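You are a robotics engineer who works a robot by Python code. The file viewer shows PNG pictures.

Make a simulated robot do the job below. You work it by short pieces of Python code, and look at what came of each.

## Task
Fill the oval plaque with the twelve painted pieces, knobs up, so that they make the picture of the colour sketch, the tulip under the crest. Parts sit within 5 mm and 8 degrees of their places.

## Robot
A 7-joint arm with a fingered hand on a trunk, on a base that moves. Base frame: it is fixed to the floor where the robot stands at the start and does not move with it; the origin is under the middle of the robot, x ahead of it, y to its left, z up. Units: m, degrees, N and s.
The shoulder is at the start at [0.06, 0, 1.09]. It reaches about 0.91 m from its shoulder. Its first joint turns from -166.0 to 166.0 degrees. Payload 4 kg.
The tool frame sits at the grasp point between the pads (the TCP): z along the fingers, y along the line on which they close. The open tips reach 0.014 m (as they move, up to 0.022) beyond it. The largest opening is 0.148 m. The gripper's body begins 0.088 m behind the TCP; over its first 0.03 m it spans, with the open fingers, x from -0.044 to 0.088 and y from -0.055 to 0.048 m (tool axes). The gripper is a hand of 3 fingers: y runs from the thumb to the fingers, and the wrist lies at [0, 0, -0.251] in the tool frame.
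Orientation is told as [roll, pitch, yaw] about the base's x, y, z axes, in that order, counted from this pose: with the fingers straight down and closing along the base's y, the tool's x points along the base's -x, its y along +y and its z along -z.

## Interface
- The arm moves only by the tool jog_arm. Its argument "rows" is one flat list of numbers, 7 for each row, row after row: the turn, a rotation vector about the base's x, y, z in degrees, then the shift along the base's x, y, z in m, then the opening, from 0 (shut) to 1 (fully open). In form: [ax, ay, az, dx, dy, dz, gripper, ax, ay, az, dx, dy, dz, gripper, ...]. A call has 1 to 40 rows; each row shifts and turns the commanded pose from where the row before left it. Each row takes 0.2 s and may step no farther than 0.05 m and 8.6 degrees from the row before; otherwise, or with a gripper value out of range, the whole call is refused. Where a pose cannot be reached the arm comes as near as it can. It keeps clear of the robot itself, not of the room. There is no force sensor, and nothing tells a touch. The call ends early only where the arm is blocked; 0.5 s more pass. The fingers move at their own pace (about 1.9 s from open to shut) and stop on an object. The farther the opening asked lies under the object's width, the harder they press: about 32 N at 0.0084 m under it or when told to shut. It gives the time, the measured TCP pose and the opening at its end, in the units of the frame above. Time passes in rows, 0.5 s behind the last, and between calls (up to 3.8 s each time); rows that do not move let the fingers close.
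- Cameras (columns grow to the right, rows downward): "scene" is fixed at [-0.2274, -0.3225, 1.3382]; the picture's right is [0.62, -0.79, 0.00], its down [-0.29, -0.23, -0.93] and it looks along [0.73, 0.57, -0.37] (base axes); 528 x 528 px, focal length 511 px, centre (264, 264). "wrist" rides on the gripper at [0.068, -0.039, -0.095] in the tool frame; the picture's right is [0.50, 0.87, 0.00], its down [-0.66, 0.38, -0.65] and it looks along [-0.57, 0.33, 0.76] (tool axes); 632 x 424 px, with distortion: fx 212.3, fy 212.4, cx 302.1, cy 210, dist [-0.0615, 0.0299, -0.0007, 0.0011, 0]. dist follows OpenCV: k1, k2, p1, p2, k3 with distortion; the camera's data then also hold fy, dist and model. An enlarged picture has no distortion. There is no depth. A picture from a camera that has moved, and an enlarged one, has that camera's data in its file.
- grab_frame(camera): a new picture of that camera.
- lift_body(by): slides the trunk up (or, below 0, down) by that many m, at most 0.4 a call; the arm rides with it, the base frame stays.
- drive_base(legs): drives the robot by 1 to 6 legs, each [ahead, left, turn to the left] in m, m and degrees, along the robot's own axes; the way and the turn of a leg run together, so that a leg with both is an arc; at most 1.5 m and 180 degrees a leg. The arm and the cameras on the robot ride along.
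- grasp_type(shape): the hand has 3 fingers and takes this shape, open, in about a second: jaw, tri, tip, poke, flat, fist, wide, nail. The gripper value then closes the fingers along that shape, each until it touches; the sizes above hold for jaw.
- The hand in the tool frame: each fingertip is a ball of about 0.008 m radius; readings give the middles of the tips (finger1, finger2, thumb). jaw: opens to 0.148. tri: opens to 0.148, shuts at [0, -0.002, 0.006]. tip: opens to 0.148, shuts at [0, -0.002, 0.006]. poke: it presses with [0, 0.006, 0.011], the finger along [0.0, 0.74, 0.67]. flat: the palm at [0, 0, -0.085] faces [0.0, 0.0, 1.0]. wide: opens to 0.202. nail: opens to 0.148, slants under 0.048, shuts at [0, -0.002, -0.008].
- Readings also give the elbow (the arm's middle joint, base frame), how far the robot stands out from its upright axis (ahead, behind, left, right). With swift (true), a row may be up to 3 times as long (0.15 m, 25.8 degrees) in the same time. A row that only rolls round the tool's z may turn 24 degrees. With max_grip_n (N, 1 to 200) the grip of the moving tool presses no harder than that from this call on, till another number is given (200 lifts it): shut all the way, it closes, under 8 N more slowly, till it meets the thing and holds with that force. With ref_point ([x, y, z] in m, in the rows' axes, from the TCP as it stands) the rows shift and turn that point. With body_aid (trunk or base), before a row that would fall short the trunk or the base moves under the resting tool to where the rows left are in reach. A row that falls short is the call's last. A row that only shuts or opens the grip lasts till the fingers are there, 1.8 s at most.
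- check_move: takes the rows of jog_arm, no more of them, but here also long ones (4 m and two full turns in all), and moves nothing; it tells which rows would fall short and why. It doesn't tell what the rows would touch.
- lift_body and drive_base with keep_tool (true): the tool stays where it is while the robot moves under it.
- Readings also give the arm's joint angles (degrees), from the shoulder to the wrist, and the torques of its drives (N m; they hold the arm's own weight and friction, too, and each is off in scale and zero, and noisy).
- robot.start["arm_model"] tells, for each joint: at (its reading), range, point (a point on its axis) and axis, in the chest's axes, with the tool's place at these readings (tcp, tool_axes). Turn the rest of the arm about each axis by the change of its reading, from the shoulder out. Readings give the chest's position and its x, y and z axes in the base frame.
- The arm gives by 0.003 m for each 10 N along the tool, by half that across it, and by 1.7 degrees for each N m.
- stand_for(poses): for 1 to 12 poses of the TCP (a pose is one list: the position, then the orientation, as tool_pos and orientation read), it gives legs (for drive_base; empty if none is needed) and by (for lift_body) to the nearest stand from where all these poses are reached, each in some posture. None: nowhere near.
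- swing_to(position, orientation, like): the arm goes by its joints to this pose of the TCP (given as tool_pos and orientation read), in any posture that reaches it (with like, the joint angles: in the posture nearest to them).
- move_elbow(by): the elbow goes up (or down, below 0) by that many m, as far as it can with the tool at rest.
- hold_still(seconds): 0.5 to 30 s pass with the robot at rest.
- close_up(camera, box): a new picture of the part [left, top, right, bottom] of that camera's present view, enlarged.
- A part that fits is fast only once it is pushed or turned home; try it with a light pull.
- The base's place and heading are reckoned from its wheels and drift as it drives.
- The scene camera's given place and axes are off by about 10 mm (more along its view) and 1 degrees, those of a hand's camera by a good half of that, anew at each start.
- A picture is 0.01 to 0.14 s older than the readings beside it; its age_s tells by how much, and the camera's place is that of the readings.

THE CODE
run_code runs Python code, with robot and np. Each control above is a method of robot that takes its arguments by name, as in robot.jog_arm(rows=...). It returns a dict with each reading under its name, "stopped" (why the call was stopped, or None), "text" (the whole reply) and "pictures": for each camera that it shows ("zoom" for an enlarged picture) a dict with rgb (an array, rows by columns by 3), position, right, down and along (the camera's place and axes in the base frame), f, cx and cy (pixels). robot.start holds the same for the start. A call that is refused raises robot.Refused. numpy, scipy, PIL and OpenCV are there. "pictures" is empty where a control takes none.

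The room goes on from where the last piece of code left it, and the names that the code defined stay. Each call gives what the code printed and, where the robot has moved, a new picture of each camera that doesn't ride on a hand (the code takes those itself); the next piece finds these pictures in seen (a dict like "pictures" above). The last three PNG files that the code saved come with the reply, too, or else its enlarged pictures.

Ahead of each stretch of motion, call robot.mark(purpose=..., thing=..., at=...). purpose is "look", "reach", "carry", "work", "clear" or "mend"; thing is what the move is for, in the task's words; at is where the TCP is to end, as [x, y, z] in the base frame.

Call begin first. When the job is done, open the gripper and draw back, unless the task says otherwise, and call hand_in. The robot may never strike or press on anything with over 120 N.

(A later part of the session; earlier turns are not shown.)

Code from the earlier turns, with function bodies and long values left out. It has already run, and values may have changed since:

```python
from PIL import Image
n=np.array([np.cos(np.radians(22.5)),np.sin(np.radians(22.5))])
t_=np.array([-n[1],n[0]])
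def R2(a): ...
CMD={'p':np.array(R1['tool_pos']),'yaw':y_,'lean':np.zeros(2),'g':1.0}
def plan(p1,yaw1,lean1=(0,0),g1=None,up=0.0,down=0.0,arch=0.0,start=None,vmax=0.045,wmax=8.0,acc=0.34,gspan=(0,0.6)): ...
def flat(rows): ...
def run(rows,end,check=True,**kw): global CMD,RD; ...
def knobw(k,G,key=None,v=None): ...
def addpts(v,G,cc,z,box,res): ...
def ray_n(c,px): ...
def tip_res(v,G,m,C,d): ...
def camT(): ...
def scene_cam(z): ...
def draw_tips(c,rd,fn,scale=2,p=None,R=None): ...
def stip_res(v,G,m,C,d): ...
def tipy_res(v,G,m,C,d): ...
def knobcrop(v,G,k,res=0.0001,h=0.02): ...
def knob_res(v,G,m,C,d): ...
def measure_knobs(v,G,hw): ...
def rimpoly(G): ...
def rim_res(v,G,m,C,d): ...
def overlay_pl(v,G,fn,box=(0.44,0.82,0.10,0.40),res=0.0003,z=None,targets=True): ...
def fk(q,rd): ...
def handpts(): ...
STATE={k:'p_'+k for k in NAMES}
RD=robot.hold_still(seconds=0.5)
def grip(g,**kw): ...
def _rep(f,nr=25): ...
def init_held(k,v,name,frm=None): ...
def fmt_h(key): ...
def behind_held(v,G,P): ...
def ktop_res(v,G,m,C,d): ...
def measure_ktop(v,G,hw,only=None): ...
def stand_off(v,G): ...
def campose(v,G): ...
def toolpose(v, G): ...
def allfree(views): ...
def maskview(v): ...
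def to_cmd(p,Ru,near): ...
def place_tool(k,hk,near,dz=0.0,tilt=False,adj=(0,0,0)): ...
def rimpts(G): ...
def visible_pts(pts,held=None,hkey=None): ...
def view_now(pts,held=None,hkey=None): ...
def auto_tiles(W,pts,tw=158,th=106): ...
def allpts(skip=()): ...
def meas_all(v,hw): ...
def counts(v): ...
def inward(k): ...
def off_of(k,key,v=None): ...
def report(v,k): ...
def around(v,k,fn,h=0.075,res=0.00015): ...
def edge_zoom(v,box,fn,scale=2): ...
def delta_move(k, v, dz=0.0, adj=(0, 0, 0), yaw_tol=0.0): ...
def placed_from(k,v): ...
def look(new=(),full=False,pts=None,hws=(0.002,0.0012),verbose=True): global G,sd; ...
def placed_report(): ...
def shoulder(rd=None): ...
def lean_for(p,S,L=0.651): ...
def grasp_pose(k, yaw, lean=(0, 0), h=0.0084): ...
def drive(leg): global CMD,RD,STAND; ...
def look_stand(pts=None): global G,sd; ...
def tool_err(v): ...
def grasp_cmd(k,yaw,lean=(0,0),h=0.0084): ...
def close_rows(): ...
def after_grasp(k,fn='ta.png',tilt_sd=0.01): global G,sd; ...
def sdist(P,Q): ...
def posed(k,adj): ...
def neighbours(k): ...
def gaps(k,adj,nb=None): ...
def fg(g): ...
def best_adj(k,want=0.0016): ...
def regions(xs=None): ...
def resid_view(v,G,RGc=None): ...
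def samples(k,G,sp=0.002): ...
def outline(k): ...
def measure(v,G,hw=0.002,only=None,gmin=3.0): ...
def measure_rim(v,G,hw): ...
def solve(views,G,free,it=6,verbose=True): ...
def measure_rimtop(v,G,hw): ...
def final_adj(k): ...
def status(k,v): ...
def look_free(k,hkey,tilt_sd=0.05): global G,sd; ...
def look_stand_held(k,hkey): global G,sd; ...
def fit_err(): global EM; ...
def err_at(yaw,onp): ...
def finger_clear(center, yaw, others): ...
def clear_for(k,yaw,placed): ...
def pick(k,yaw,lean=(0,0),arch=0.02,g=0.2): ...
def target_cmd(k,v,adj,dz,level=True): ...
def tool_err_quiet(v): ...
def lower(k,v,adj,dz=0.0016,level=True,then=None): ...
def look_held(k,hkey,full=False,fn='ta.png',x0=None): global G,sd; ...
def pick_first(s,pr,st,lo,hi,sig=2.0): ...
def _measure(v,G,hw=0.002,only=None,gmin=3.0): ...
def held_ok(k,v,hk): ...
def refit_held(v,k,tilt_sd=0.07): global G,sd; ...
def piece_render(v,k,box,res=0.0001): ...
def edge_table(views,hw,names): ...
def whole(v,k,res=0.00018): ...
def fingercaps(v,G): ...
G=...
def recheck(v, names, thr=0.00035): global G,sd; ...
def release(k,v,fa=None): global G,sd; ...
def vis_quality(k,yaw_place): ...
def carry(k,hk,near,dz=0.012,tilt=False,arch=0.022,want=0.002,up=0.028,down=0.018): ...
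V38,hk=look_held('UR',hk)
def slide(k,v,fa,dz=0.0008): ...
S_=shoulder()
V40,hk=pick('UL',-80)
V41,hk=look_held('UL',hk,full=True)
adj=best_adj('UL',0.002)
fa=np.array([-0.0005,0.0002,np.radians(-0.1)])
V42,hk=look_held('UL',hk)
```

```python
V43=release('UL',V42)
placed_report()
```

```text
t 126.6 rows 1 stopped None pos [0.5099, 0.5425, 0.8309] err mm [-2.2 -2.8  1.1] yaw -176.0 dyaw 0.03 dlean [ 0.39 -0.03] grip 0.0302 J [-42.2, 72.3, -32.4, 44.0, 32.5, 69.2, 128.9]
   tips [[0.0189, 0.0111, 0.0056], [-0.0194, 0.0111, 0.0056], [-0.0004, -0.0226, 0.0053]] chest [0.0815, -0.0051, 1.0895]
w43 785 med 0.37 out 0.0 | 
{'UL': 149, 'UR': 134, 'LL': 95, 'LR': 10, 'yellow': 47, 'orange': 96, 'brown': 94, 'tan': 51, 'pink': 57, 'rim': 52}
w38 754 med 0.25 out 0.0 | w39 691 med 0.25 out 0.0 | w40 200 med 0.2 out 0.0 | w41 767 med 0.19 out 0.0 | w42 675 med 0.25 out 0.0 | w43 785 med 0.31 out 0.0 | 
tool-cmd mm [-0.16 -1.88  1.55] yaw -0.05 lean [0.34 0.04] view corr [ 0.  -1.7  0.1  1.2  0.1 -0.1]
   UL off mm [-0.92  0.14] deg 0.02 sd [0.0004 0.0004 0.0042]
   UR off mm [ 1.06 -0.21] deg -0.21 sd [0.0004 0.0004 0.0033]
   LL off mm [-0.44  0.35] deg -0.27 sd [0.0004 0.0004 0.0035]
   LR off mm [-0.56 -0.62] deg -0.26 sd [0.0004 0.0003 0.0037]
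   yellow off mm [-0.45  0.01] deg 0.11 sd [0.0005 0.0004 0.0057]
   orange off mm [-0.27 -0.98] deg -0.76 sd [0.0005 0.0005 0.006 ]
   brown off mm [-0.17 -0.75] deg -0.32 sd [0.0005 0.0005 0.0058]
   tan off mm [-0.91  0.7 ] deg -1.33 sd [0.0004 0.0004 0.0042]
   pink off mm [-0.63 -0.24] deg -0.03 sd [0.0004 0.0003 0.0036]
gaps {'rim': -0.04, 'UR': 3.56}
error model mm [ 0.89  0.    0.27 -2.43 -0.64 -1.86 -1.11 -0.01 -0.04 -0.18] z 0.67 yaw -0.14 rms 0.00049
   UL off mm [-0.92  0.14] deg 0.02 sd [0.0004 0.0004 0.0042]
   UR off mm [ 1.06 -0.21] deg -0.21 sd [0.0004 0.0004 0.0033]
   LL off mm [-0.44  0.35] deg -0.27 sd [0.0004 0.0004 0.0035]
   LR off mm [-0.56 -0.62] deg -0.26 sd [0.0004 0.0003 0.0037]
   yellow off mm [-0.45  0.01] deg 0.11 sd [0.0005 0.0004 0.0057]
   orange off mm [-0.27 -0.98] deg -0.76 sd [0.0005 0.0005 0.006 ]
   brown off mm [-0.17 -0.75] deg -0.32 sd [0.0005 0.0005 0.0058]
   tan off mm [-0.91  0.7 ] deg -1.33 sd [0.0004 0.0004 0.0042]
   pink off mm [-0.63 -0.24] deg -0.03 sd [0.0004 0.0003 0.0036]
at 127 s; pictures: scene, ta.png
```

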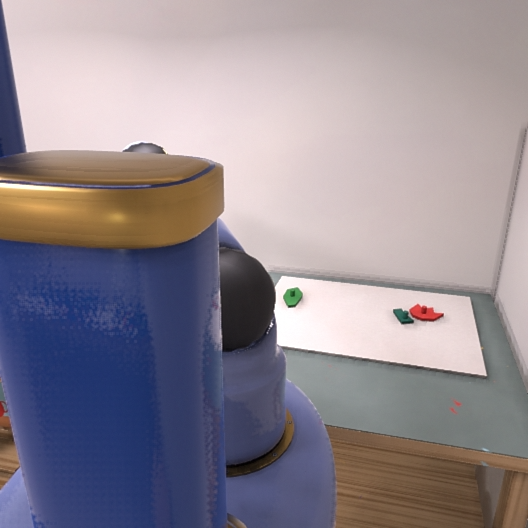

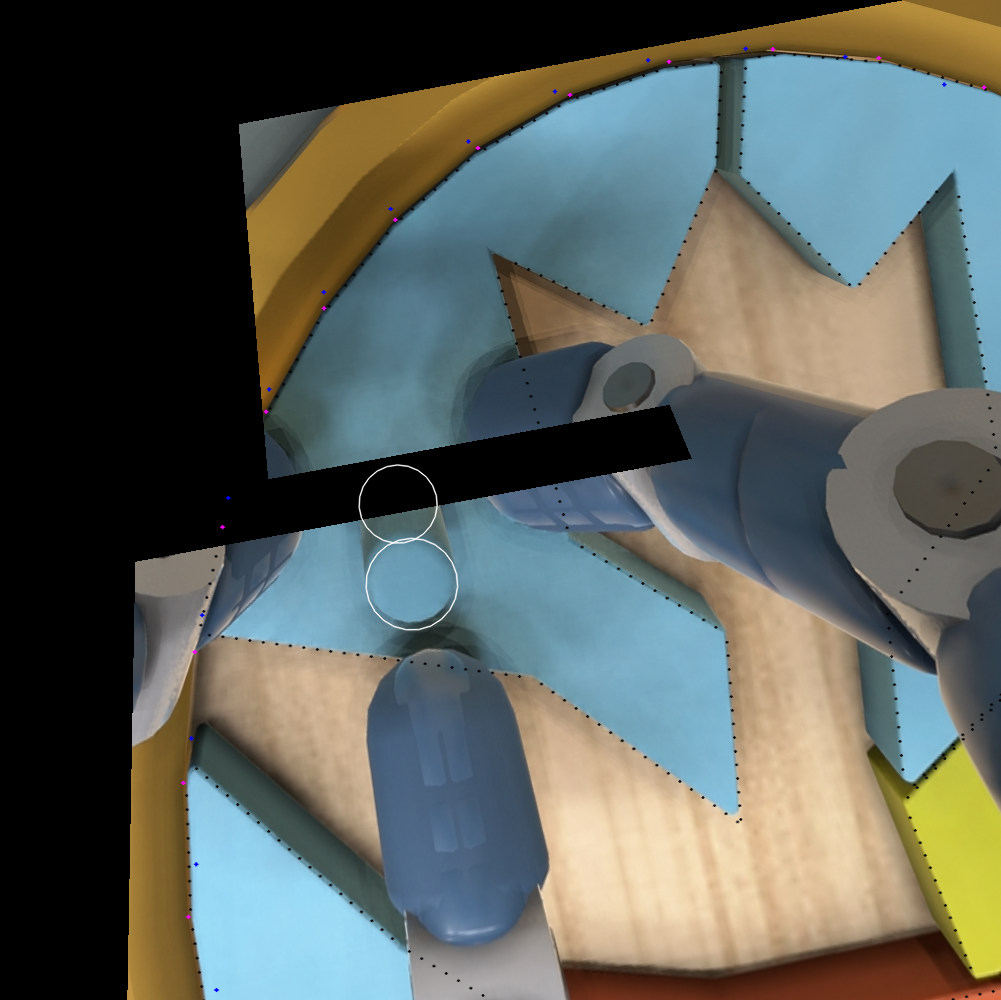

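```python
placed=['pink','tan','yellow','LR','LL','brown','orange','UR','UL']
for y in (-40,-35,-30,-25,-20,-15): print('pick',y, clear_for('green',y,[]))
for y in (-163,-158,-153,-148,-143): print('place',y, clear_for('green',y,placed))
import inspect
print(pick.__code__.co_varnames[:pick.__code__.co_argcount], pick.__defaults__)
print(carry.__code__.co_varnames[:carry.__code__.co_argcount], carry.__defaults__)
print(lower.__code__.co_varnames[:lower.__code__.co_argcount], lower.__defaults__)
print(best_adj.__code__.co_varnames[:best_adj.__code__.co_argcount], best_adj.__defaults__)
print(STATE)
```

```text
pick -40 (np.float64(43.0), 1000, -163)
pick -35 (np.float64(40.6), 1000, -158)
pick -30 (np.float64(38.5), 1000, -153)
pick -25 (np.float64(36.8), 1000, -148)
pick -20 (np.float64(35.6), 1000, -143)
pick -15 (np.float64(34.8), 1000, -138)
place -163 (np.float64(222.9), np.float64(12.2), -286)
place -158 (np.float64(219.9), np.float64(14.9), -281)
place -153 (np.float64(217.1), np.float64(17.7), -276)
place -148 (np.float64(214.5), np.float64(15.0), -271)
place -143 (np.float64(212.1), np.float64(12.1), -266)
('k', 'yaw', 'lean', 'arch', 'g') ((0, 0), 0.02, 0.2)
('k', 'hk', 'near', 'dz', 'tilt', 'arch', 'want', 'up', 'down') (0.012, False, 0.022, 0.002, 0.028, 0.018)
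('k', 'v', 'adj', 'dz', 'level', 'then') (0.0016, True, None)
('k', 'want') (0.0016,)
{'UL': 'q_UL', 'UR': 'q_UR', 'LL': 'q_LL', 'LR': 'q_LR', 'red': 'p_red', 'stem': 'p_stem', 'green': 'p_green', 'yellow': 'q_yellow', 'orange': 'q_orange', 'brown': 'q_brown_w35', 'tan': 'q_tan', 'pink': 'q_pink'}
at 127 s; pictures: none, as the robot has not moved
```

```python
for y in (-45,-40,-35,-30,-25,-20,-15): print('pick',y, clear_for('green',y,placed))
print(CMD, RD.get('joints') if isinstance(RD,dict) else None)
```

```text
pick -45 (np.float64(224.1), np.float64(11.0), -168)
pick -40 (np.float64(221.1), np.float64(13.8), -163)
pick -35 (np.float64(218.2), np.float64(16.6), -158)
pick -30 (np.float64(215.5), np.float64(16.1), -153)
pick -25 (np.float64(213.0), np.float64(13.3), -148)
pick -20 (np.float64(210.8), np.float64(10.5), -143)
pick -15 (np.float64(208.8), np.float64(7.8), -138)
{'p': array([0.5120793 , 0.54525591, 0.82975609]), 'yaw': np.float64(-176.02821236373336), 'lean': array([ 0.07662282, -0.93931734]), 'g': 0.2} None
at 127 s; pictures: none, as the robot has not moved
```

```python
V44,hk=pick('green',-32)
print(held_ok('green',V44,hk))
```

```text
t 133.0 rows 26 stopped None pos [0.6741, 0.2876, 0.8316] err mm [-0.5 -3.3  0.8] yaw -32.5 dyaw -0.5 dlean [-0.18  0.47] grip 0.0071 J [-6.7, 60.3, -7.9, 62.5, 8.2, 58.1, -35.4]
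   tips [[0.009, 0.005, 0.0061], [-0.0111, 0.0059, 0.0058], [-0.0001, -0.0108, 0.0064]] chest [0.0816, -0.0052, 1.0891]
w44 173 med 0.16 out 0.0 | 
before closing h_green_tmp knob xyz mm [  1.07   0.23 -15.97] yaw 101.09 tilt [-0.3 -0.2]
{'red': 77, 'stem': 58, 'green': 38}
h_green_w44 knob xyz mm [  0.24   0.49 -15.92] yaw 102.27 tilt [-0.6  -0.61] sd [0.0002 0.0002 0.0063 0.0003 0.0095 0.0086]
tool-cmd mm [-1.65 -1.31  1.94] yaw -0.44 lean [-0.08  0.35] view corr [ 0.1  0.  -0.1  0.1 -0.1  0.1]
True
at 133 s; pictures: scene, ta.png
```

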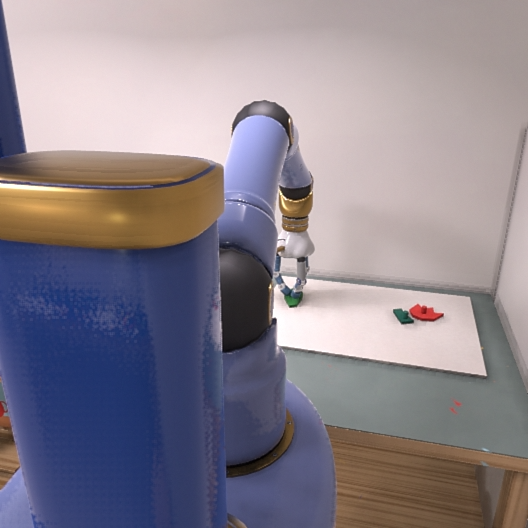

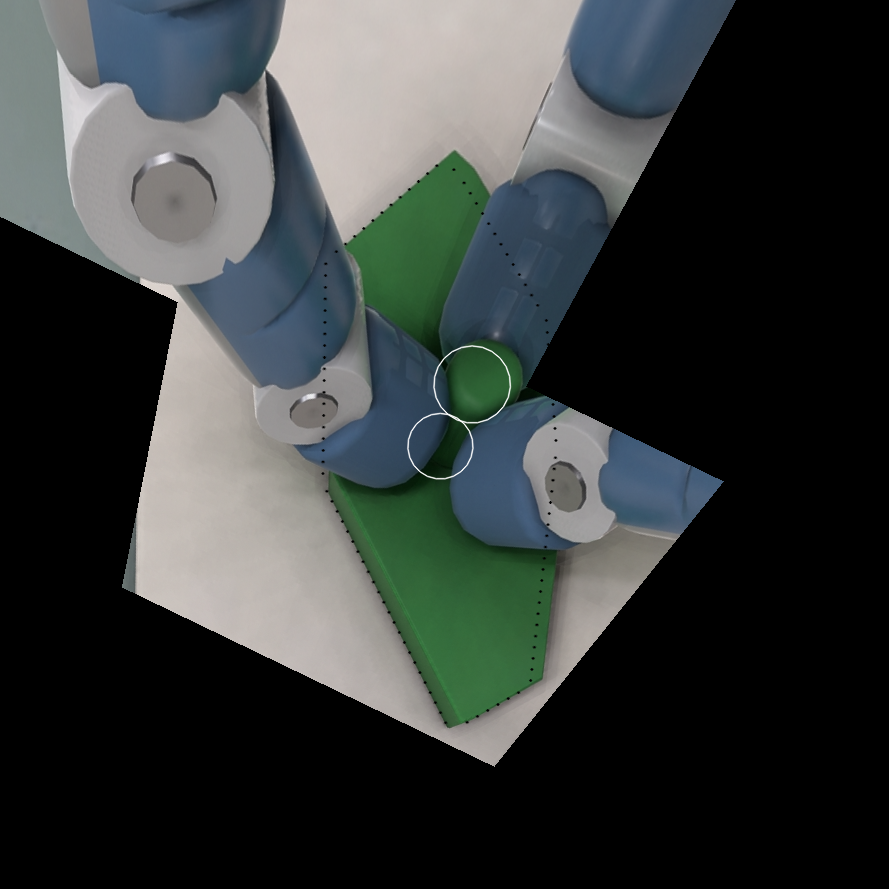

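```python
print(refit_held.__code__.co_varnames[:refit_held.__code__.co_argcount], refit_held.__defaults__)
r=refit_held(V44,'green')
print(r)
print(G[hk])
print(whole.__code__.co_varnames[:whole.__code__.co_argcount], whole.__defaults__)
around(V44,'green','ta.png')
```

```text
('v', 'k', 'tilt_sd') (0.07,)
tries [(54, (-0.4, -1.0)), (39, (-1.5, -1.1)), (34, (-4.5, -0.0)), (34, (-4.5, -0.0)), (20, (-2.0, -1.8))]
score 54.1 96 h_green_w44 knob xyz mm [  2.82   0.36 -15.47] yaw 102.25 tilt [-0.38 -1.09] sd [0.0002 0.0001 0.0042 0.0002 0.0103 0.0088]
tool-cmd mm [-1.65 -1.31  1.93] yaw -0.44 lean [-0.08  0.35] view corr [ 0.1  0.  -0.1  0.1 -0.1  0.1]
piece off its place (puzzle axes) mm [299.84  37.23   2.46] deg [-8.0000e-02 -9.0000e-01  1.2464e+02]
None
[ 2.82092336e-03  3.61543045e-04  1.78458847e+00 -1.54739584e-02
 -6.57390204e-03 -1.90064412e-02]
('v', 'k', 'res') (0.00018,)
at 133 s; pictures: ta.png
```

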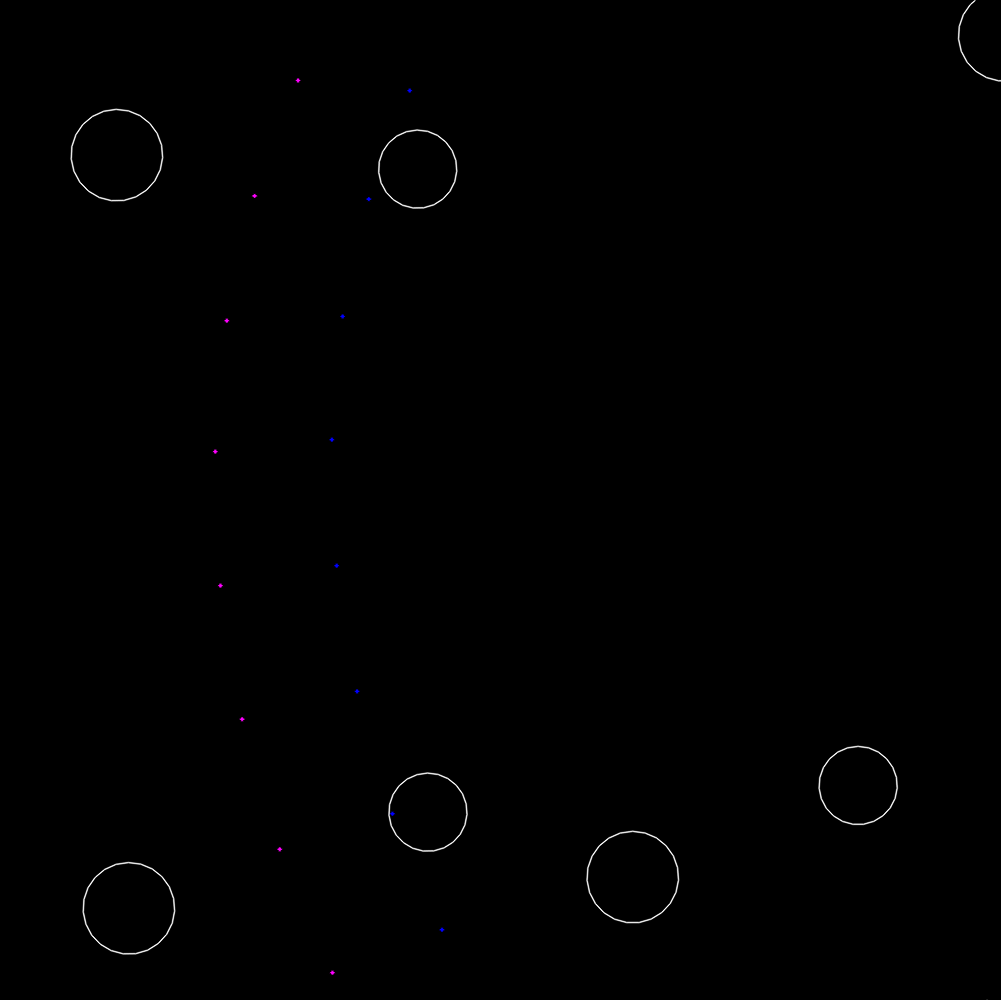

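```python
r=whole(V44,'green')
print(type(r))
if r is not None:
    import cv2
    from PIL import Image
    Image.fromarray(np.asarray(r)).save('ta.png')
```

```text
<class 'numpy.ndarray'>
at 133 s; pictures: ta.png
```

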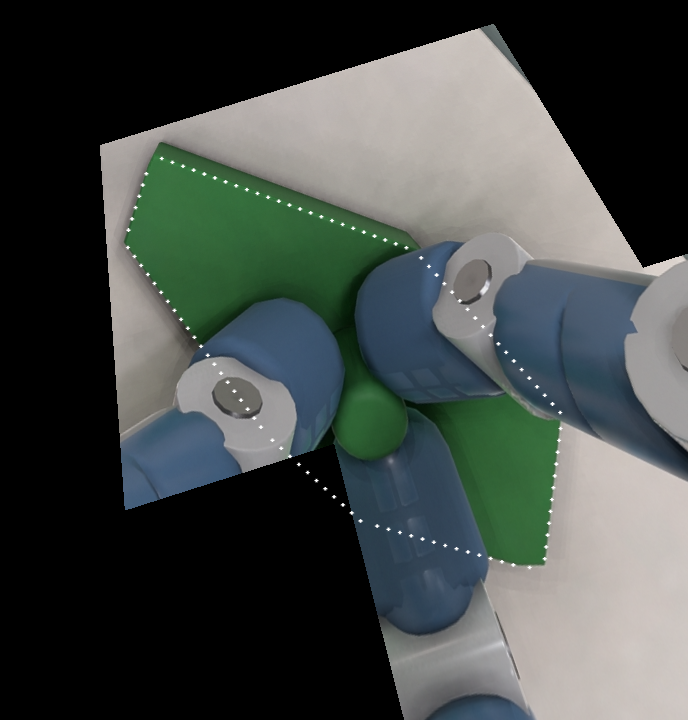

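```python
adj=carry('green',hk,-155)
V45,hk=look_held('green',hk,full=True); placed_report()
```

```text
adj mm [ 0.5 -0.5] deg 0.14 gaps {'rim': 1.44, 'UL': 0.91, 'LL': 1.2, 'orange': 1.34} nominal {'rim': 0.85, 'UL': 0.93, 'LL': 1.19, 'orange': 1.65}
target [0.4743 0.5143 0.8415] -156.94 [0. 0.]
t 137.5 rows 21 stopped None pos [0.4718, 0.5113, 0.8435] err mm [-2.5 -3.   2. ] yaw -156.7 dyaw 0.1 dlean [0.09 0.04] grip 0.0073 J [-48.4, 61.8, -32.6, 65.2, 32.7, 61.5, 105.1]
   tips [[0.009, 0.005, 0.0061], [-0.0108, 0.0059, 0.0053], [-0.0001, -0.0108, 0.0064]] chest [0.082, -0.0049, 1.0893]
tries [(64, (-0.6, -0.4)), (64, (-0.6, -0.4)), (64, (-0.6, -0.4)), (64, (-0.6, -0.4)), (63, (-0.6, -0.4))]
score 64.0 98 h_green_w45 knob xyz mm [  2.69   0.44 -14.5 ] yaw 102.70 tilt [-0.59 -0.38] sd [0.0002 0.0001 0.004  0.0003 0.0099 0.0078]
tool-cmd mm [-0.71 -1.66  1.54] yaw 0.13 lean [0.1  0.07] view corr [ 1.1  1.2 -0.3 -1.5  1.2  0.7]
piece off its place (puzzle axes) mm [ 0.1  -1.34 13.85] deg [-0.58 -0.26  0.86]
w40 200 med 0.2 out 0.0 | w41 767 med 0.19 out 0.0 | w42 675 med 0.25 out 0.0 | w43 785 med 0.29 out 0.0 | w44 231 med 0.27 out 0.01 | w45 810 med 0.26 out 0.01 | 
h_green_w45 knob xyz mm [  2.86   0.54 -14.76] yaw 102.70 tilt [-0.56 -0.46]
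tool-cmd mm [-0.54 -1.62  1.53] yaw 0.13 lean [0.09 0.07] view corr [ 1.3  1.1 -0.4 -1.4  1.1  0.7]
piece off its place (puzzle axes) mm [ 0.03 -1.39 13.67] deg [-0.55 -0.34  0.88]
{'UL': 133, 'UR': 188, 'LL': 45, 'LR': 26, 'green': 98, 'yellow': 42, 'orange': 52, 'brown': 61, 'tan': 63, 'pink': 60, 'rim': 42}
gaps now {'rim': 0.98, 'UL': 1.65, 'LL': -0.25, 'orange': 0.48} torques [0.09, -21.69, -2.66, -5.34, 0.14, -0.13, 0.01]
   UL off mm [-0.94  0.18] deg 0.01 sd [0.0004 0.0004 0.0038]
   UR off mm [ 1.06 -0.22] deg -0.21 sd [0.0004 0.0004 0.0033]
   LL off mm [-0.42  0.34] deg -0.26 sd [0.0004 0.0004 0.0035]
   LR off mm [-0.58 -0.64] deg -0.25 sd [0.0004 0.0003 0.0037]
   yellow off mm [-0.46 -0.02] deg 0.1 sd [0.0004 0.0004 0.0057]
   orange off mm [-0.27 -0.99] deg -0.76 sd [0.0005 0.0005 0.006 ]
   brown off mm [-0.15 -0.76] deg -0.33 sd [0.0005 0.0005 0.0058]
   tan off mm [-0.89  0.7 ] deg -1.33 sd [0.0004 0.0004 0.0042]
   pink off mm [-0.64 -0.25] deg -0.04 sd [0.0004 0.0003 0.0036]
at 138 s; pictures: scene, ta.png
```

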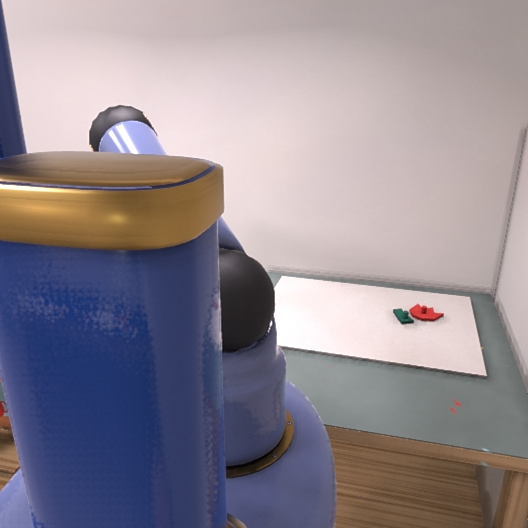

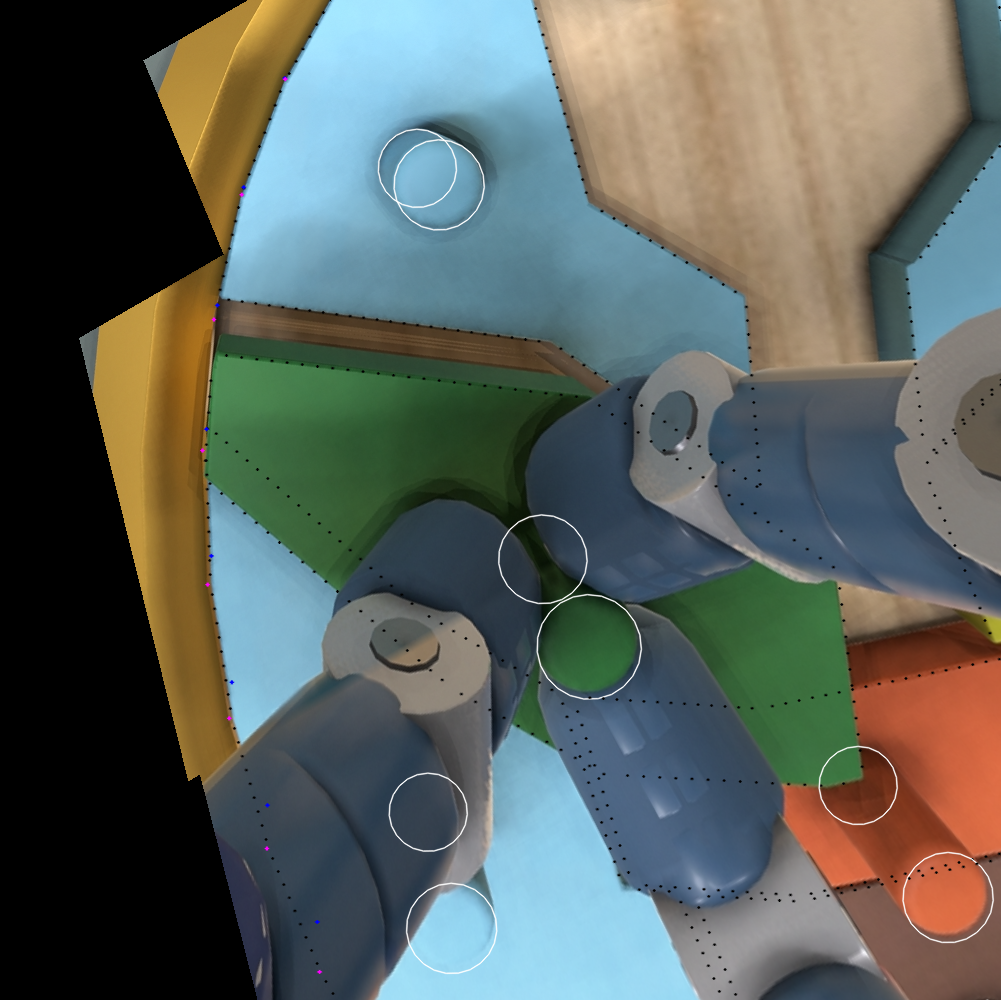

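```python
for w in (0.0016,0.002,0.003):
    a=best_adj('green',w); print(w, np.round(a[:2]*1000,2), np.round(np.degrees(a[2]),2), fg(gaps('green',a)))
fa=final_adj('green'); print(np.round(fa[:2]*1000,2), np.round(np.degrees(fa[2]),2), fg(gaps('green',fa)))
for a in ([0,0,0],[0.001,-0.0005,0],[0.0015,-0.0007,0],[0.002,-0.001,0],[0.003,-0.0012,0],[0.002,-0.0008,np.radians(0.5)],[0.002,-0.0008,np.radians(-0.5)]):
    print(a, fg(gaps('green',np.array(a))))
```

```text
0.0016 [ 0.36 -0.49] 0.1 {'rim': 1.31, 'UL': 1.0, 'LL': 1.11, 'orange': 1.29}
0.002 [ 0.5  -0.51] 0.13 {'rim': 1.44, 'UL': 0.91, 'LL': 1.2, 'orange': 1.32}
0.003 [ 0.83 -0.51] 0.19 {'rim': 1.73, 'UL': 0.67, 'LL': 1.42, 'orange': 1.42}
final adj mm [-0.43  0.03] deg -0.47 {'rim': 0.55, 'UL': 1.17, 'LL': 0.95, 'orange': 1.46} future {'rim': 0.55, 'stem': 1.71}
[-0.43  0.03] -0.47 {'rim': 0.55, 'UL': 1.17, 'LL': 0.95, 'orange': 1.46}
[0, 0, 0] {'rim': 0.85, 'UL': 0.92, 'LL': 1.19, 'orange': 1.65}
[0.001, -0.0005, 0] {'rim': 1.96, 'UL': 0.52, 'LL': 1.55, 'orange': 1.44}
[0.0015, -0.0007, 0] {'rim': 2.5, 'UL': 0.28, 'LL': 1.75, 'orange': 1.37}
[0.002, -0.001, 0] {'rim': 3.06, 'UL': 0.12, 'LL': 1.88, 'orange': 1.08}
[0.003, -0.0012, 0] {'rim': 4.07, 'UL': -0.49, 'LL': 2.42, 'orange': 0.89}
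[0.002, -0.0008, np.float64(0.008726646259971648)] {'rim': 2.82, 'UL': -0.01, 'LL': 1.97, 'orange': 1.53}
[0.002, -0.0008, np.float64(-0.008726646259971648)] {'rim': 3.12, 'UL': -0.08, 'LL': 2.04, 'orange': 1.01}
at 138 s; pictures: none, as the robot has not moved
```

```python
adj=best_adj('green',0.0016)
lower('green',V45,adj,dz=0.0095)
V46,hk=look_held('green',hk)
```

```text
delta mm [ 0.93  0.25 -4.17] deg -0.77 lean [0. 0.]
t 138.6 rows 5 stopped None pos [0.4732, 0.5124, 0.8397] err mm [-2.  -2.1  2.3] yaw -157.6 dyaw -0.03 dlean [0.18 0.08] grip 0.0073 J [-48.2, 62.4, -32.6, 64.7, 33.0, 61.4, 106.0]
   tips [[0.009, 0.005, 0.0061], [-0.0108, 0.0059, 0.0053], [-0.0001, -0.0108, 0.0064]] chest [0.082, -0.0048, 1.0893]
tries [(68, (-0.5, -0.4)), (67, (-0.5, -0.4)), (67, (-0.5, -0.4)), (67, (-0.5, -0.4)), (67, (-0.5, -0.4))]
score 68.3 99 h_green_w46 knob xyz mm [  2.71   0.39 -14.53] yaw 102.69 tilt [-0.53 -0.41] sd [0.0002 0.0001 0.0039 0.0003 0.0093 0.0076]
tool-cmd mm [-0.12 -1.35  1.72] yaw -0.04 lean [0.11 0.02] view corr [ 1.1 -0.3  0.5  0.8  0.5  0.8]
piece off its place (puzzle axes) mm [0.22 0.21 9.92] deg [-0.48 -0.31 -0.08]
{'UL': 100, 'UR': 183, 'LL': 48, 'LR': 28, 'green': 99, 'yellow': 43, 'orange': 54, 'brown': 60, 'tan': 63, 'pink': 55, 'rim': 42}
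gaps now {'rim': 0.98, 'UL': 0.61, 'LL': 1.53, 'orange': 1.89} torques [0.18, -21.33, -2.8, -5.46, 0.08, -0.09, 0.02]
at 139 s; pictures: scene, ta.png
```

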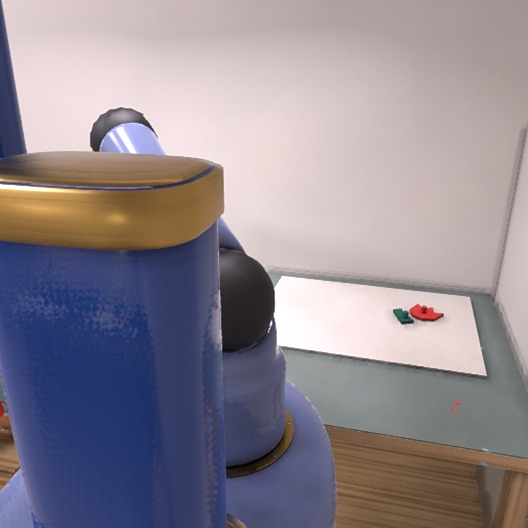

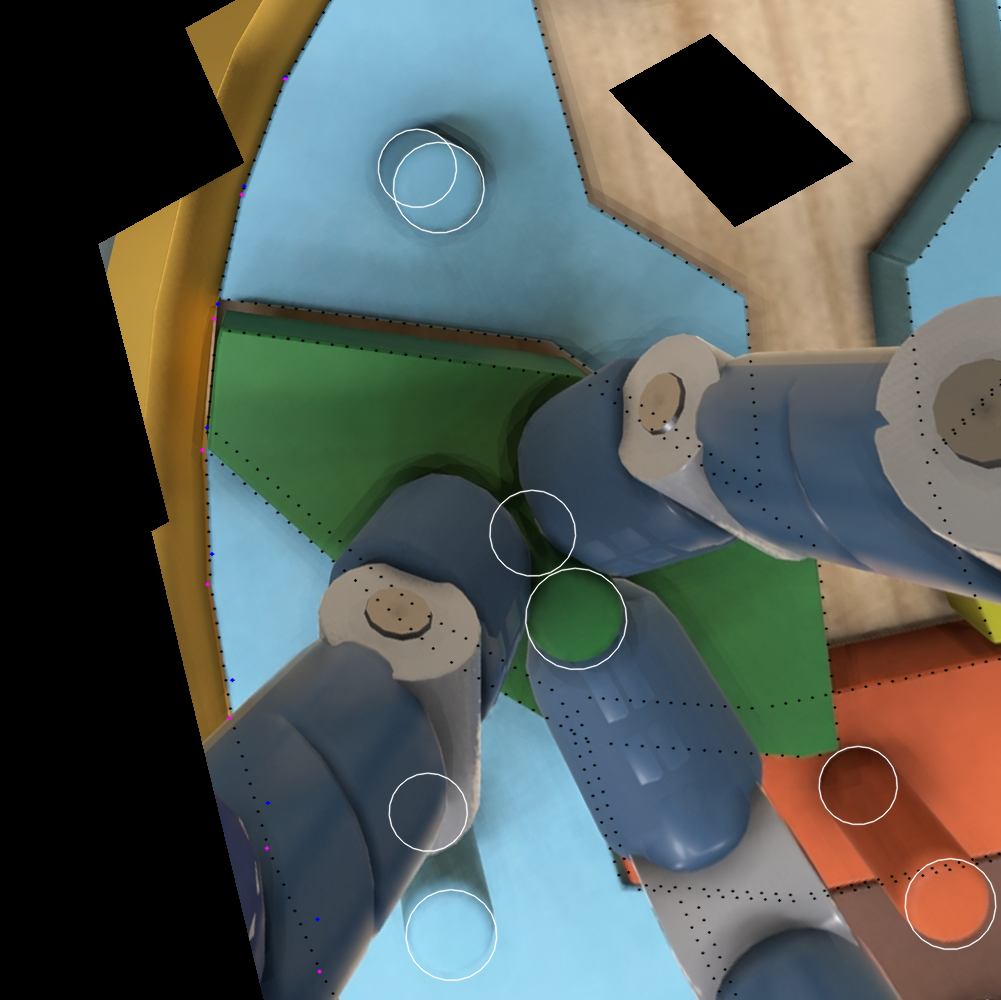

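```python
adj=np.array([0.0001,-0.0002,np.radians(-0.08)])
lower('green',V46,adj,dz=0.0014)
V47,hk=look_held('green',hk)
```

```text
delta mm [-0.4  -0.13 -8.52] deg 0.0 lean [0. 0.]
t 140.1 rows 6 stopped None pos [0.4725, 0.5109, 0.8292] err mm [-2.3 -3.5  0.4] yaw -157.6 dyaw -0.03 dlean [0.18 0.08] grip 0.0073 J [-48.1, 63.1, -32.3, 64.8, 33.2, 60.6, 105.8]
   tips [[0.009, 0.005, 0.0061], [-0.0108, 0.0059, 0.0053], [-0.0001, -0.0108, 0.0064]] chest [0.082, -0.0048, 1.0893]
tries [(63, (-0.9, -0.3)), (63, (-0.9, -0.3)), (63, (-0.9, -0.3)), (63, (-1.0, -0.3)), (63, (-1.0, -0.3))]
score 62.8 74 h_green_w47 knob xyz mm [  3.12   0.6  -14.87] yaw 102.66 tilt [-1.01 -0.23] sd [0.0002 0.0001 0.004  0.0003 0.0102 0.0079]
tool-cmd mm [ 0.28 -1.6   1.62] yaw -0.06 lean [0.07 0.06] view corr [-1.   0.6  0.3 -1.3  0.6 -0.3]
piece off its place (puzzle axes) mm [ 0.66 -0.48  0.96] deg [-1.02 -0.13 -0.13]
{'UL': 101, 'UR': 182, 'LL': 44, 'LR': 26, 'green': 74, 'yellow': 49, 'orange': 58, 'brown': 59, 'tan': 66, 'pink': 59, 'rim': 47}
gaps now {'rim': 1.67, 'UL': 0.74, 'LL': 1.33, 'orange': 1.34} torques [0.2, -21.1, -2.71, -5.25, 0.14, -0.16, 0.01]
at 140 s; pictures: scene, ta.png
```

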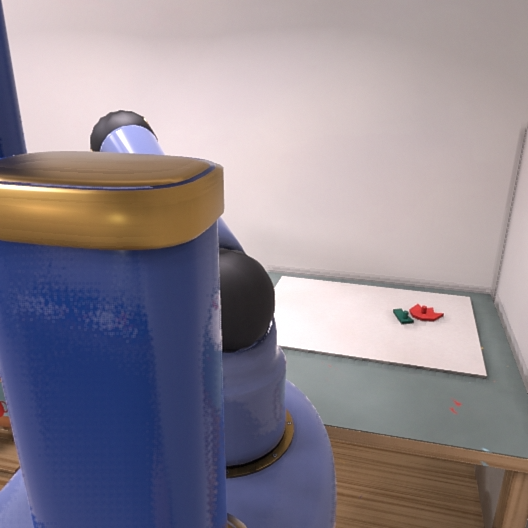

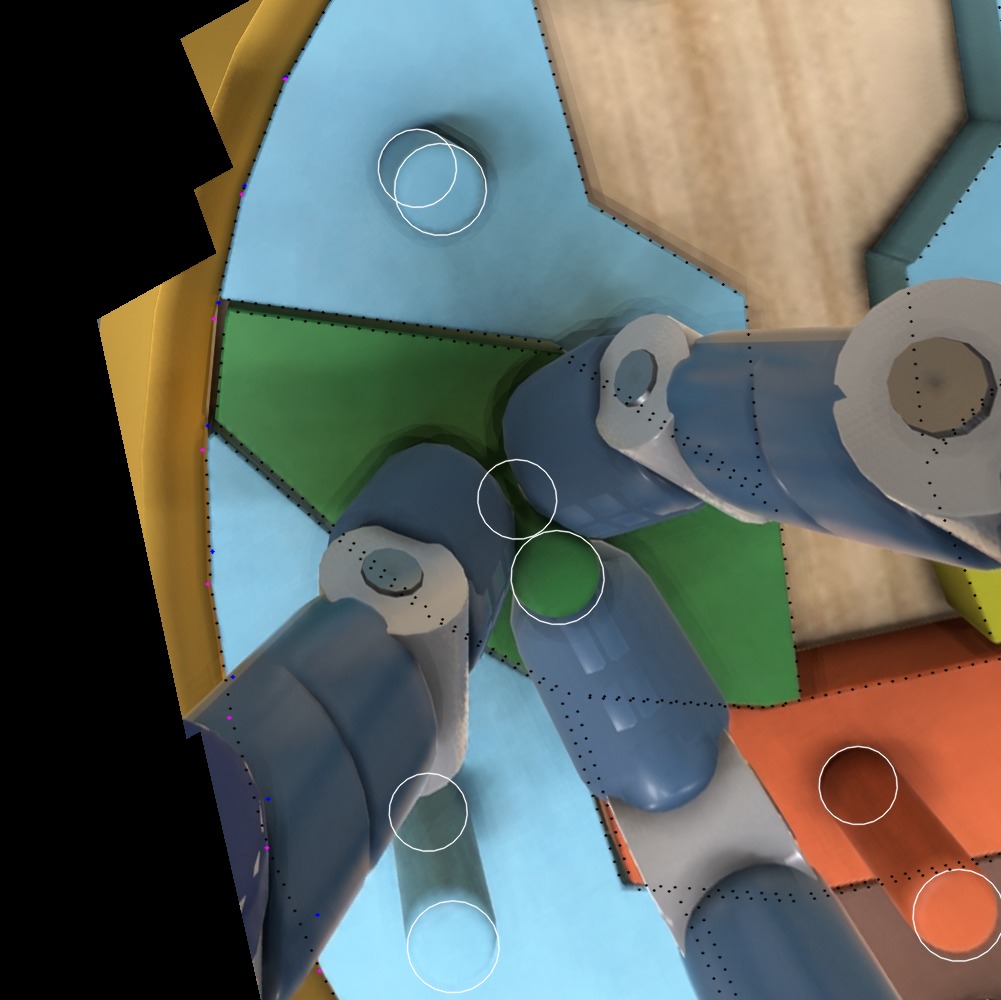

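```python
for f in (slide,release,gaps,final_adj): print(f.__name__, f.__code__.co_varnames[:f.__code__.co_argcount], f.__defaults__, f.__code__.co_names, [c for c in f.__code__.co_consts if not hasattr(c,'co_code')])
print(fg(gaps('stem',np.zeros(3))))
print(fg(gaps('red',np.zeros(3))))
```

```text
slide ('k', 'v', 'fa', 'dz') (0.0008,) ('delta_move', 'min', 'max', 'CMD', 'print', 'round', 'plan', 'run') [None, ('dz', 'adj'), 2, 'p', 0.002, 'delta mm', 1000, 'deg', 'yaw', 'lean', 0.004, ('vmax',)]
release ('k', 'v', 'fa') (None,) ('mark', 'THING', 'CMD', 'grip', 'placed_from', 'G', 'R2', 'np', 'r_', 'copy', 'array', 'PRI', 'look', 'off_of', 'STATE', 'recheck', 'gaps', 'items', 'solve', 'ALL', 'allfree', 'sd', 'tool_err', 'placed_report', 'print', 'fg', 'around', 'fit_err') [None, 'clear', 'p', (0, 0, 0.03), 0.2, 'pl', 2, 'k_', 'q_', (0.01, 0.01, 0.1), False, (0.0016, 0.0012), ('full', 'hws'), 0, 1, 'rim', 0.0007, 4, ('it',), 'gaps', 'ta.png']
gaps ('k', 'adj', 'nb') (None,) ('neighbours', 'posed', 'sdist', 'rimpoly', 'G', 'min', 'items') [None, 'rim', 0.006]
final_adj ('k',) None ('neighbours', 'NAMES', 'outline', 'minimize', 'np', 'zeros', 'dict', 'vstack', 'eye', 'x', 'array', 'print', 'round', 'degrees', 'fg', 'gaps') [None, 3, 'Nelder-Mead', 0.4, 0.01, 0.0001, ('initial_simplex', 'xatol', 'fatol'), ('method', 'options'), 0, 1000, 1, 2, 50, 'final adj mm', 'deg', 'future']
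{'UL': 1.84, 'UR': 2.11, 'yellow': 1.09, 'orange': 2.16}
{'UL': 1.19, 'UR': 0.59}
at 140 s; pictures: none, as the robot has not moved
```

```python
fa=np.array([-0.0005,0.0,np.radians(-0.2)])
slide('green',V47,fa,dz=0.0013)
V48=release('green',V47,fa)
```

```text
delta mm [-0.27  1.22  0.  ] deg -0.07
t 140.6 rows 2 stopped None pos [0.4733, 0.5126, 0.8305] err mm [-1.2 -3.   1.7] yaw -157.6 dyaw 0.04 dlean [0.18 0.08] grip 0.0073 J [-48.1, 63.2, -32.2, 64.7, 33.2, 60.6, 106.0]
   tips [[0.009, 0.005, 0.0061], [-0.0108, 0.0059, 0.0053], [-0.0001, -0.0108, 0.0064]] chest [0.082, -0.0047, 1.0893]
t 142.0 rows 1 stopped None pos [0.4733, 0.5126, 0.8306] err mm [-1.2 -3.   1.8] yaw -157.6 dyaw 0.04 dlean [0.18 0.08] grip 0.0294 J [-48.1, 63.2, -32.2, 64.7, 33.2, 60.6, 105.9]
   tips [[0.0202, 0.0111, 0.0058], [-0.0205, 0.0114, 0.0062], [-0.0003, -0.0224, 0.0059]] chest [0.082, -0.0048, 1.0893]
w48 799 med 0.31 out 0.01 | 
{'UL': 121, 'UR': 156, 'LL': 62, 'LR': 22, 'green': 77, 'yellow': 54, 'orange': 82, 'brown': 62, 'tan': 63, 'pink': 68, 'rim': 32}
w43 785 med 0.28 out 0.0 | w44 231 med 0.27 out 0.0 | w45 810 med 0.23 out 0.0 | w46 775 med 0.3 out 0.01 | w47 765 med 0.24 out 0.02 | w48 799 med 0.23 out 0.0 | 
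tool-cmd mm [ 0.11 -1.89  1.19] yaw -0.02 lean [0.1  0.08] view corr [-0.6 -0.2  0.  -0.6 -0.8  0.9]
   UL off mm [-0.92  0.2 ] deg 0.03 sd [0.0004 0.0003 0.0036]
   UR off mm [ 1.08 -0.23] deg -0.2 sd [0.0004 0.0003 0.0032]
   LL off mm [-0.37  0.32] deg -0.24 sd [0.0004 0.0003 0.0033]
   LR off mm [-0.58 -0.65] deg -0.23 sd [0.0004 0.0003 0.0037]
   green off mm [-0.55 -0.12] deg -0.33 sd [0.0006 0.0004 0.0068]
   yellow off mm [-0.46 -0.05] deg 0.12 sd [0.0004 0.0004 0.0057]
   orange off mm [-0.23 -0.99] deg -0.73 sd [0.0005 0.0005 0.0059]
   brown off mm [-0.06 -0.78] deg -0.31 sd [0.0005 0.0005 0.0056]
   tan off mm [-0.85  0.69] deg -1.32 sd [0.0004 0.0004 0.0041]
   pink off mm [-0.64 -0.24] deg -0.03 sd [0.0004 0.0003 0.0036]
gaps {'rim': 0.47, 'UL': 1.44, 'LL': 0.75, 'orange': 1.3}
error model mm [ 0.9   0.01  0.29 -2.42 -0.61 -1.87 -1.12 -0.01  0.05 -0.15] z 0.83 yaw -0.13 rms 0.00048
at 142 s; pictures: scene, ta.png
```

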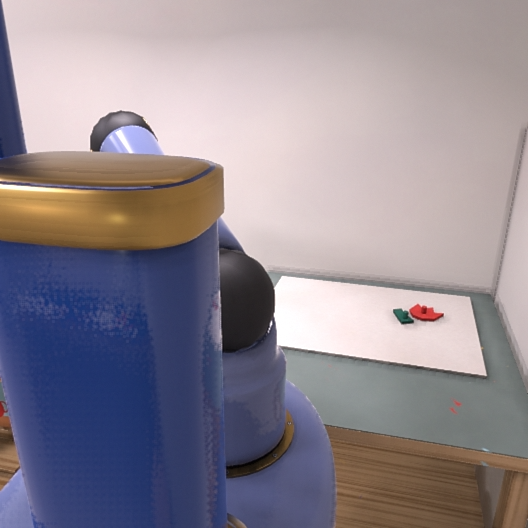

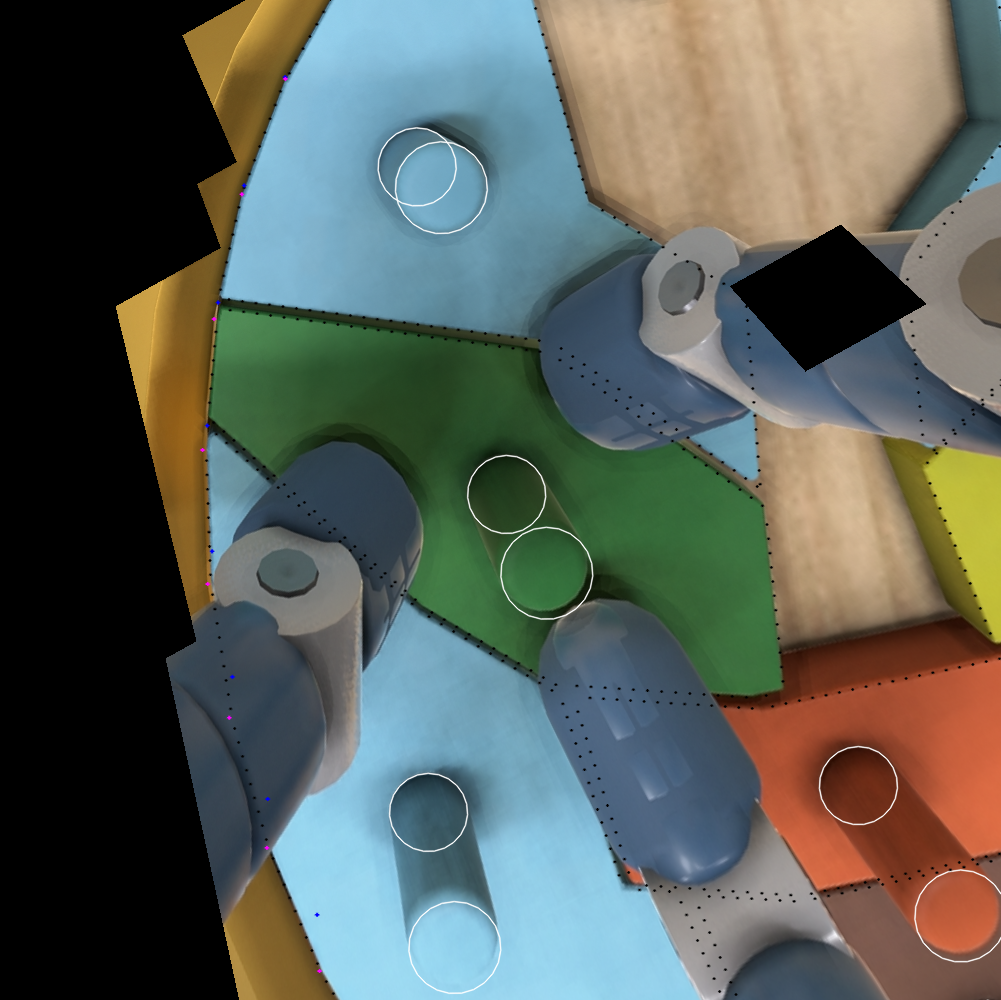

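```python
placed=['pink','tan','yellow','LR','LL','brown','orange','UR','UL','green']
def cf(k,y,pl):
    a,b,c=clear_for(k,y,pl); return (round(float(a),1),round(float(b),1),c)
print('red first')
for y in range(-180,31,10): print(y,'red',cf('red',y,placed),'| stem after',cf('stem',y,placed+['red']),'|| stem first',cf('stem',y,placed),'| red after',cf('red',y,placed+['stem']))
for k in ('red','stem'):
    for w in (0.002,0.003):
        a=best_adj(k,w); print(k,w, np.round(a[:2]*1000,2), np.round(np.degrees(a[2]),2), fg(gaps(k,a)))
```

```text
red first
-180 red (25.5, 6.6, -137) | stem after (99.0, -11.5, -194) || stem first (1.6, -11.5, -194) | red after (99.0, 6.6, -137)
-170 red (25.5, 11.1, -127) | stem after (99.0, -11.5, -184) || stem first (1.6, -11.5, -184) | red after (99.0, 11.1, -127)
-160 red (20.1, 12.4, -117) | stem after (99.0, -9.1, -174) || stem first (4.3, -9.1, -174) | red after (99.0, 12.4, -117)
-150 red (14.4, 7.4, -107) | stem after (99.0, -4.3, -164) || stem first (8.9, -4.3, -164) | red after (99.0, 7.4, -107)
-140 red (8.9, 4.3, -97) | stem after (99.0, 0.1, -154) || stem first (14.5, 0.1, -154) | red after (99.0, 4.3, -97)
-130 red (4.2, 3.8, -87) | stem after (99.0, 4.0, -144) || stem first (20.1, 4.0, -144) | red after (99.0, 3.8, -87)
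-120 red (1.6, 6.0, -77) | stem after (99.0, 7.3, -134) || stem first (25.5, 7.3, -134) | red after (99.0, 6.0, -77)
-110 red (1.6, 10.5, -67) | stem after (99.0, 6.5, -124) || stem first (25.5, 6.5, -124) | red after (99.0, 10.5, -67)
-100 red (4.3, 13.1, -57) | stem after (99.0, 3.1, -114) || stem first (20.1, 3.1, -114) | red after (99.0, 13.1, -57)
-90 red (8.9, 8.0, -47) | stem after (99.0, -0.9, -104) || stem first (14.4, -0.9, -104) | red after (99.0, 8.0, -47)
-80 red (14.5, 4.9, -37) | stem after (99.0, -5.5, -94) || stem first (8.9, -5.5, -94) | red after (99.0, 4.9, -37)
-70 red (20.1, 4.4, -27) | stem after (99.0, -10.4, -84) || stem first (4.2, -10.4, -84) | red after (99.0, 4.4, -27)
-60 red (25.5, 6.6, -17) | stem after (99.0, -11.5, -74) || stem first (1.6, -11.5, -74) | red after (99.0, 6.6, -17)
-50 red (25.5, 11.1, -7) | stem after (99.0, -11.5, -64) || stem first (1.6, -11.5, -64) | red after (99.0, 11.1, -7)
-40 red (20.1, 12.4, 3) | stem after (99.0, -9.1, -54) || stem first (4.3, -9.1, -54) | red after (99.0, 12.4, 3)
-30 red (14.4, 7.4, 13) | stem after (99.0, -4.3, -44) || stem first (8.9, -4.3, -44) | red after (99.0, 7.4, 13)
-20 red (8.9, 4.3, 23) | stem after (99.0, 0.1, -34) || stem first (14.5, 0.1, -34) | red after (99.0, 4.3, 23)
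-10 red (4.2, 3.8, 33) | stem after (99.0, 4.0, -24) || stem first (20.1, 4.0, -24) | red after (99.0, 3.8, 33)
0 red (1.6, 6.0, 43) | stem after (99.0, 7.3, -14) || stem first (25.5, 7.3, -14) | red after (99.0, 6.0, 43)
10 red (1.6, 10.5, 53) | stem after (99.0, 6.5, -4) || stem first (25.5, 6.5, -4) | red after (99.0, 10.5, 53)
20 red (4.3, 13.1, 63) | stem after (99.0, 3.1, 6) || stem first (20.1, 3.1, 6) | red after (99.0, 13.1, 63)
30 red (8.9, 8.0, 73) | stem after (99.0, -0.9, 16) || stem first (14.4, -0.9, 16) | red after (99.0, 8.0, 73)
red 0.002 [ 0.49 -0.43] 0.19 {'UL': 1.36, 'UR': 1.06}
red 0.003 [ 0.49 -0.43] 0.19 {'UL': 1.36, 'UR': 1.06}
stem 0.002 [-0.24 -0.45] 0.05 {'UL': 1.63, 'UR': 2.47, 'green': 1.56, 'yellow': 1.42, 'orange': 1.71}
stem 0.003 [-0.16 -0.2 ] -0.12 {'UL': 1.8, 'UR': 2.3, 'green': 1.57, 'yellow': 1.26, 'orange': 2.01}
at 142 s; pictures: none, as the robot has not moved
```

```python
import cv2
from PIL import Image
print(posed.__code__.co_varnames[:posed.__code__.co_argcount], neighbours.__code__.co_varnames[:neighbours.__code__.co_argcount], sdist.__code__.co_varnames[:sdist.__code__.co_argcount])
nb=neighbours('red'); print(type(nb), list(nb.keys()) if isinstance(nb,dict) else None)
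a=best_adj('red',0.002)
P=posed('red',a); print(P.shape)
print(G['p_red'], G['p_stem'], n, t_)
for k in ('red','stem'):
    p=G['p_'+k][:2]; print(k,'u',p@n[:2],'v',p@t_[:2])
```

```text
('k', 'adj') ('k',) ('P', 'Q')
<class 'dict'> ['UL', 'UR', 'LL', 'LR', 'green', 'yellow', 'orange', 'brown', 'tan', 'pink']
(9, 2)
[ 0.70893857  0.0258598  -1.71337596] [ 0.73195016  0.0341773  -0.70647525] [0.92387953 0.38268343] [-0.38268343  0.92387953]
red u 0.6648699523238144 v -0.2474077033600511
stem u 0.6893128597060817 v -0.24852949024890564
at 142 s; pictures: none, as the robot has not moved
```

```python
def gapmap(k,adj,fn='tb.png',sc=9000,extra=()):
    nb=neighbours(k); P=posed(k,adj); c=P.mean(0); W=900
    im=np.full((W,W,3),255,np.uint8)
    def px(Q): return np.c_[(Q[:,0]-c[0])*sc+W/2, W/2-(Q[:,1]-c[1])*sc]
    for kk,Q in nb.items():
        cv2.fillPoly(im,[np.round(px(Q)*16).astype(np.int32)],(170,200,235),cv2.LINE_AA,4)
    cv2.fillPoly(im,[np.round(px(P)*16).astype(np.int32)],(230,90,90),cv2.LINE_AA,4)
    for i,p in enumerate(P):
        d=min(float(np.min(sdist(p[None],Q))) for Q in nb.values())
        cv2.putText(im,'%.2f'%(d*1000),tuple(int(x) for x in px(p[None])[0]),0,0.55,(0,0,0),1,cv2.LINE_AA)
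    for kk,Q in nb.items():
        for q in Q:
            d=float(np.min(sdist(q[None],P)))
            if d<0.004: cv2.putText(im,'%.2f'%(d*1000),tuple(int(x) for x in px(q[None])[0]+[-40,-12]),0,0.55,(0,0,200),1,cv2.LINE_AA)
    Image.fromarray(im).save(fn)
gapmap('red',a)
gapmap('stem',best_adj('stem',0.002),'tc.png')
```

```text
at 142 s; pictures: tb.png, tc.png
```

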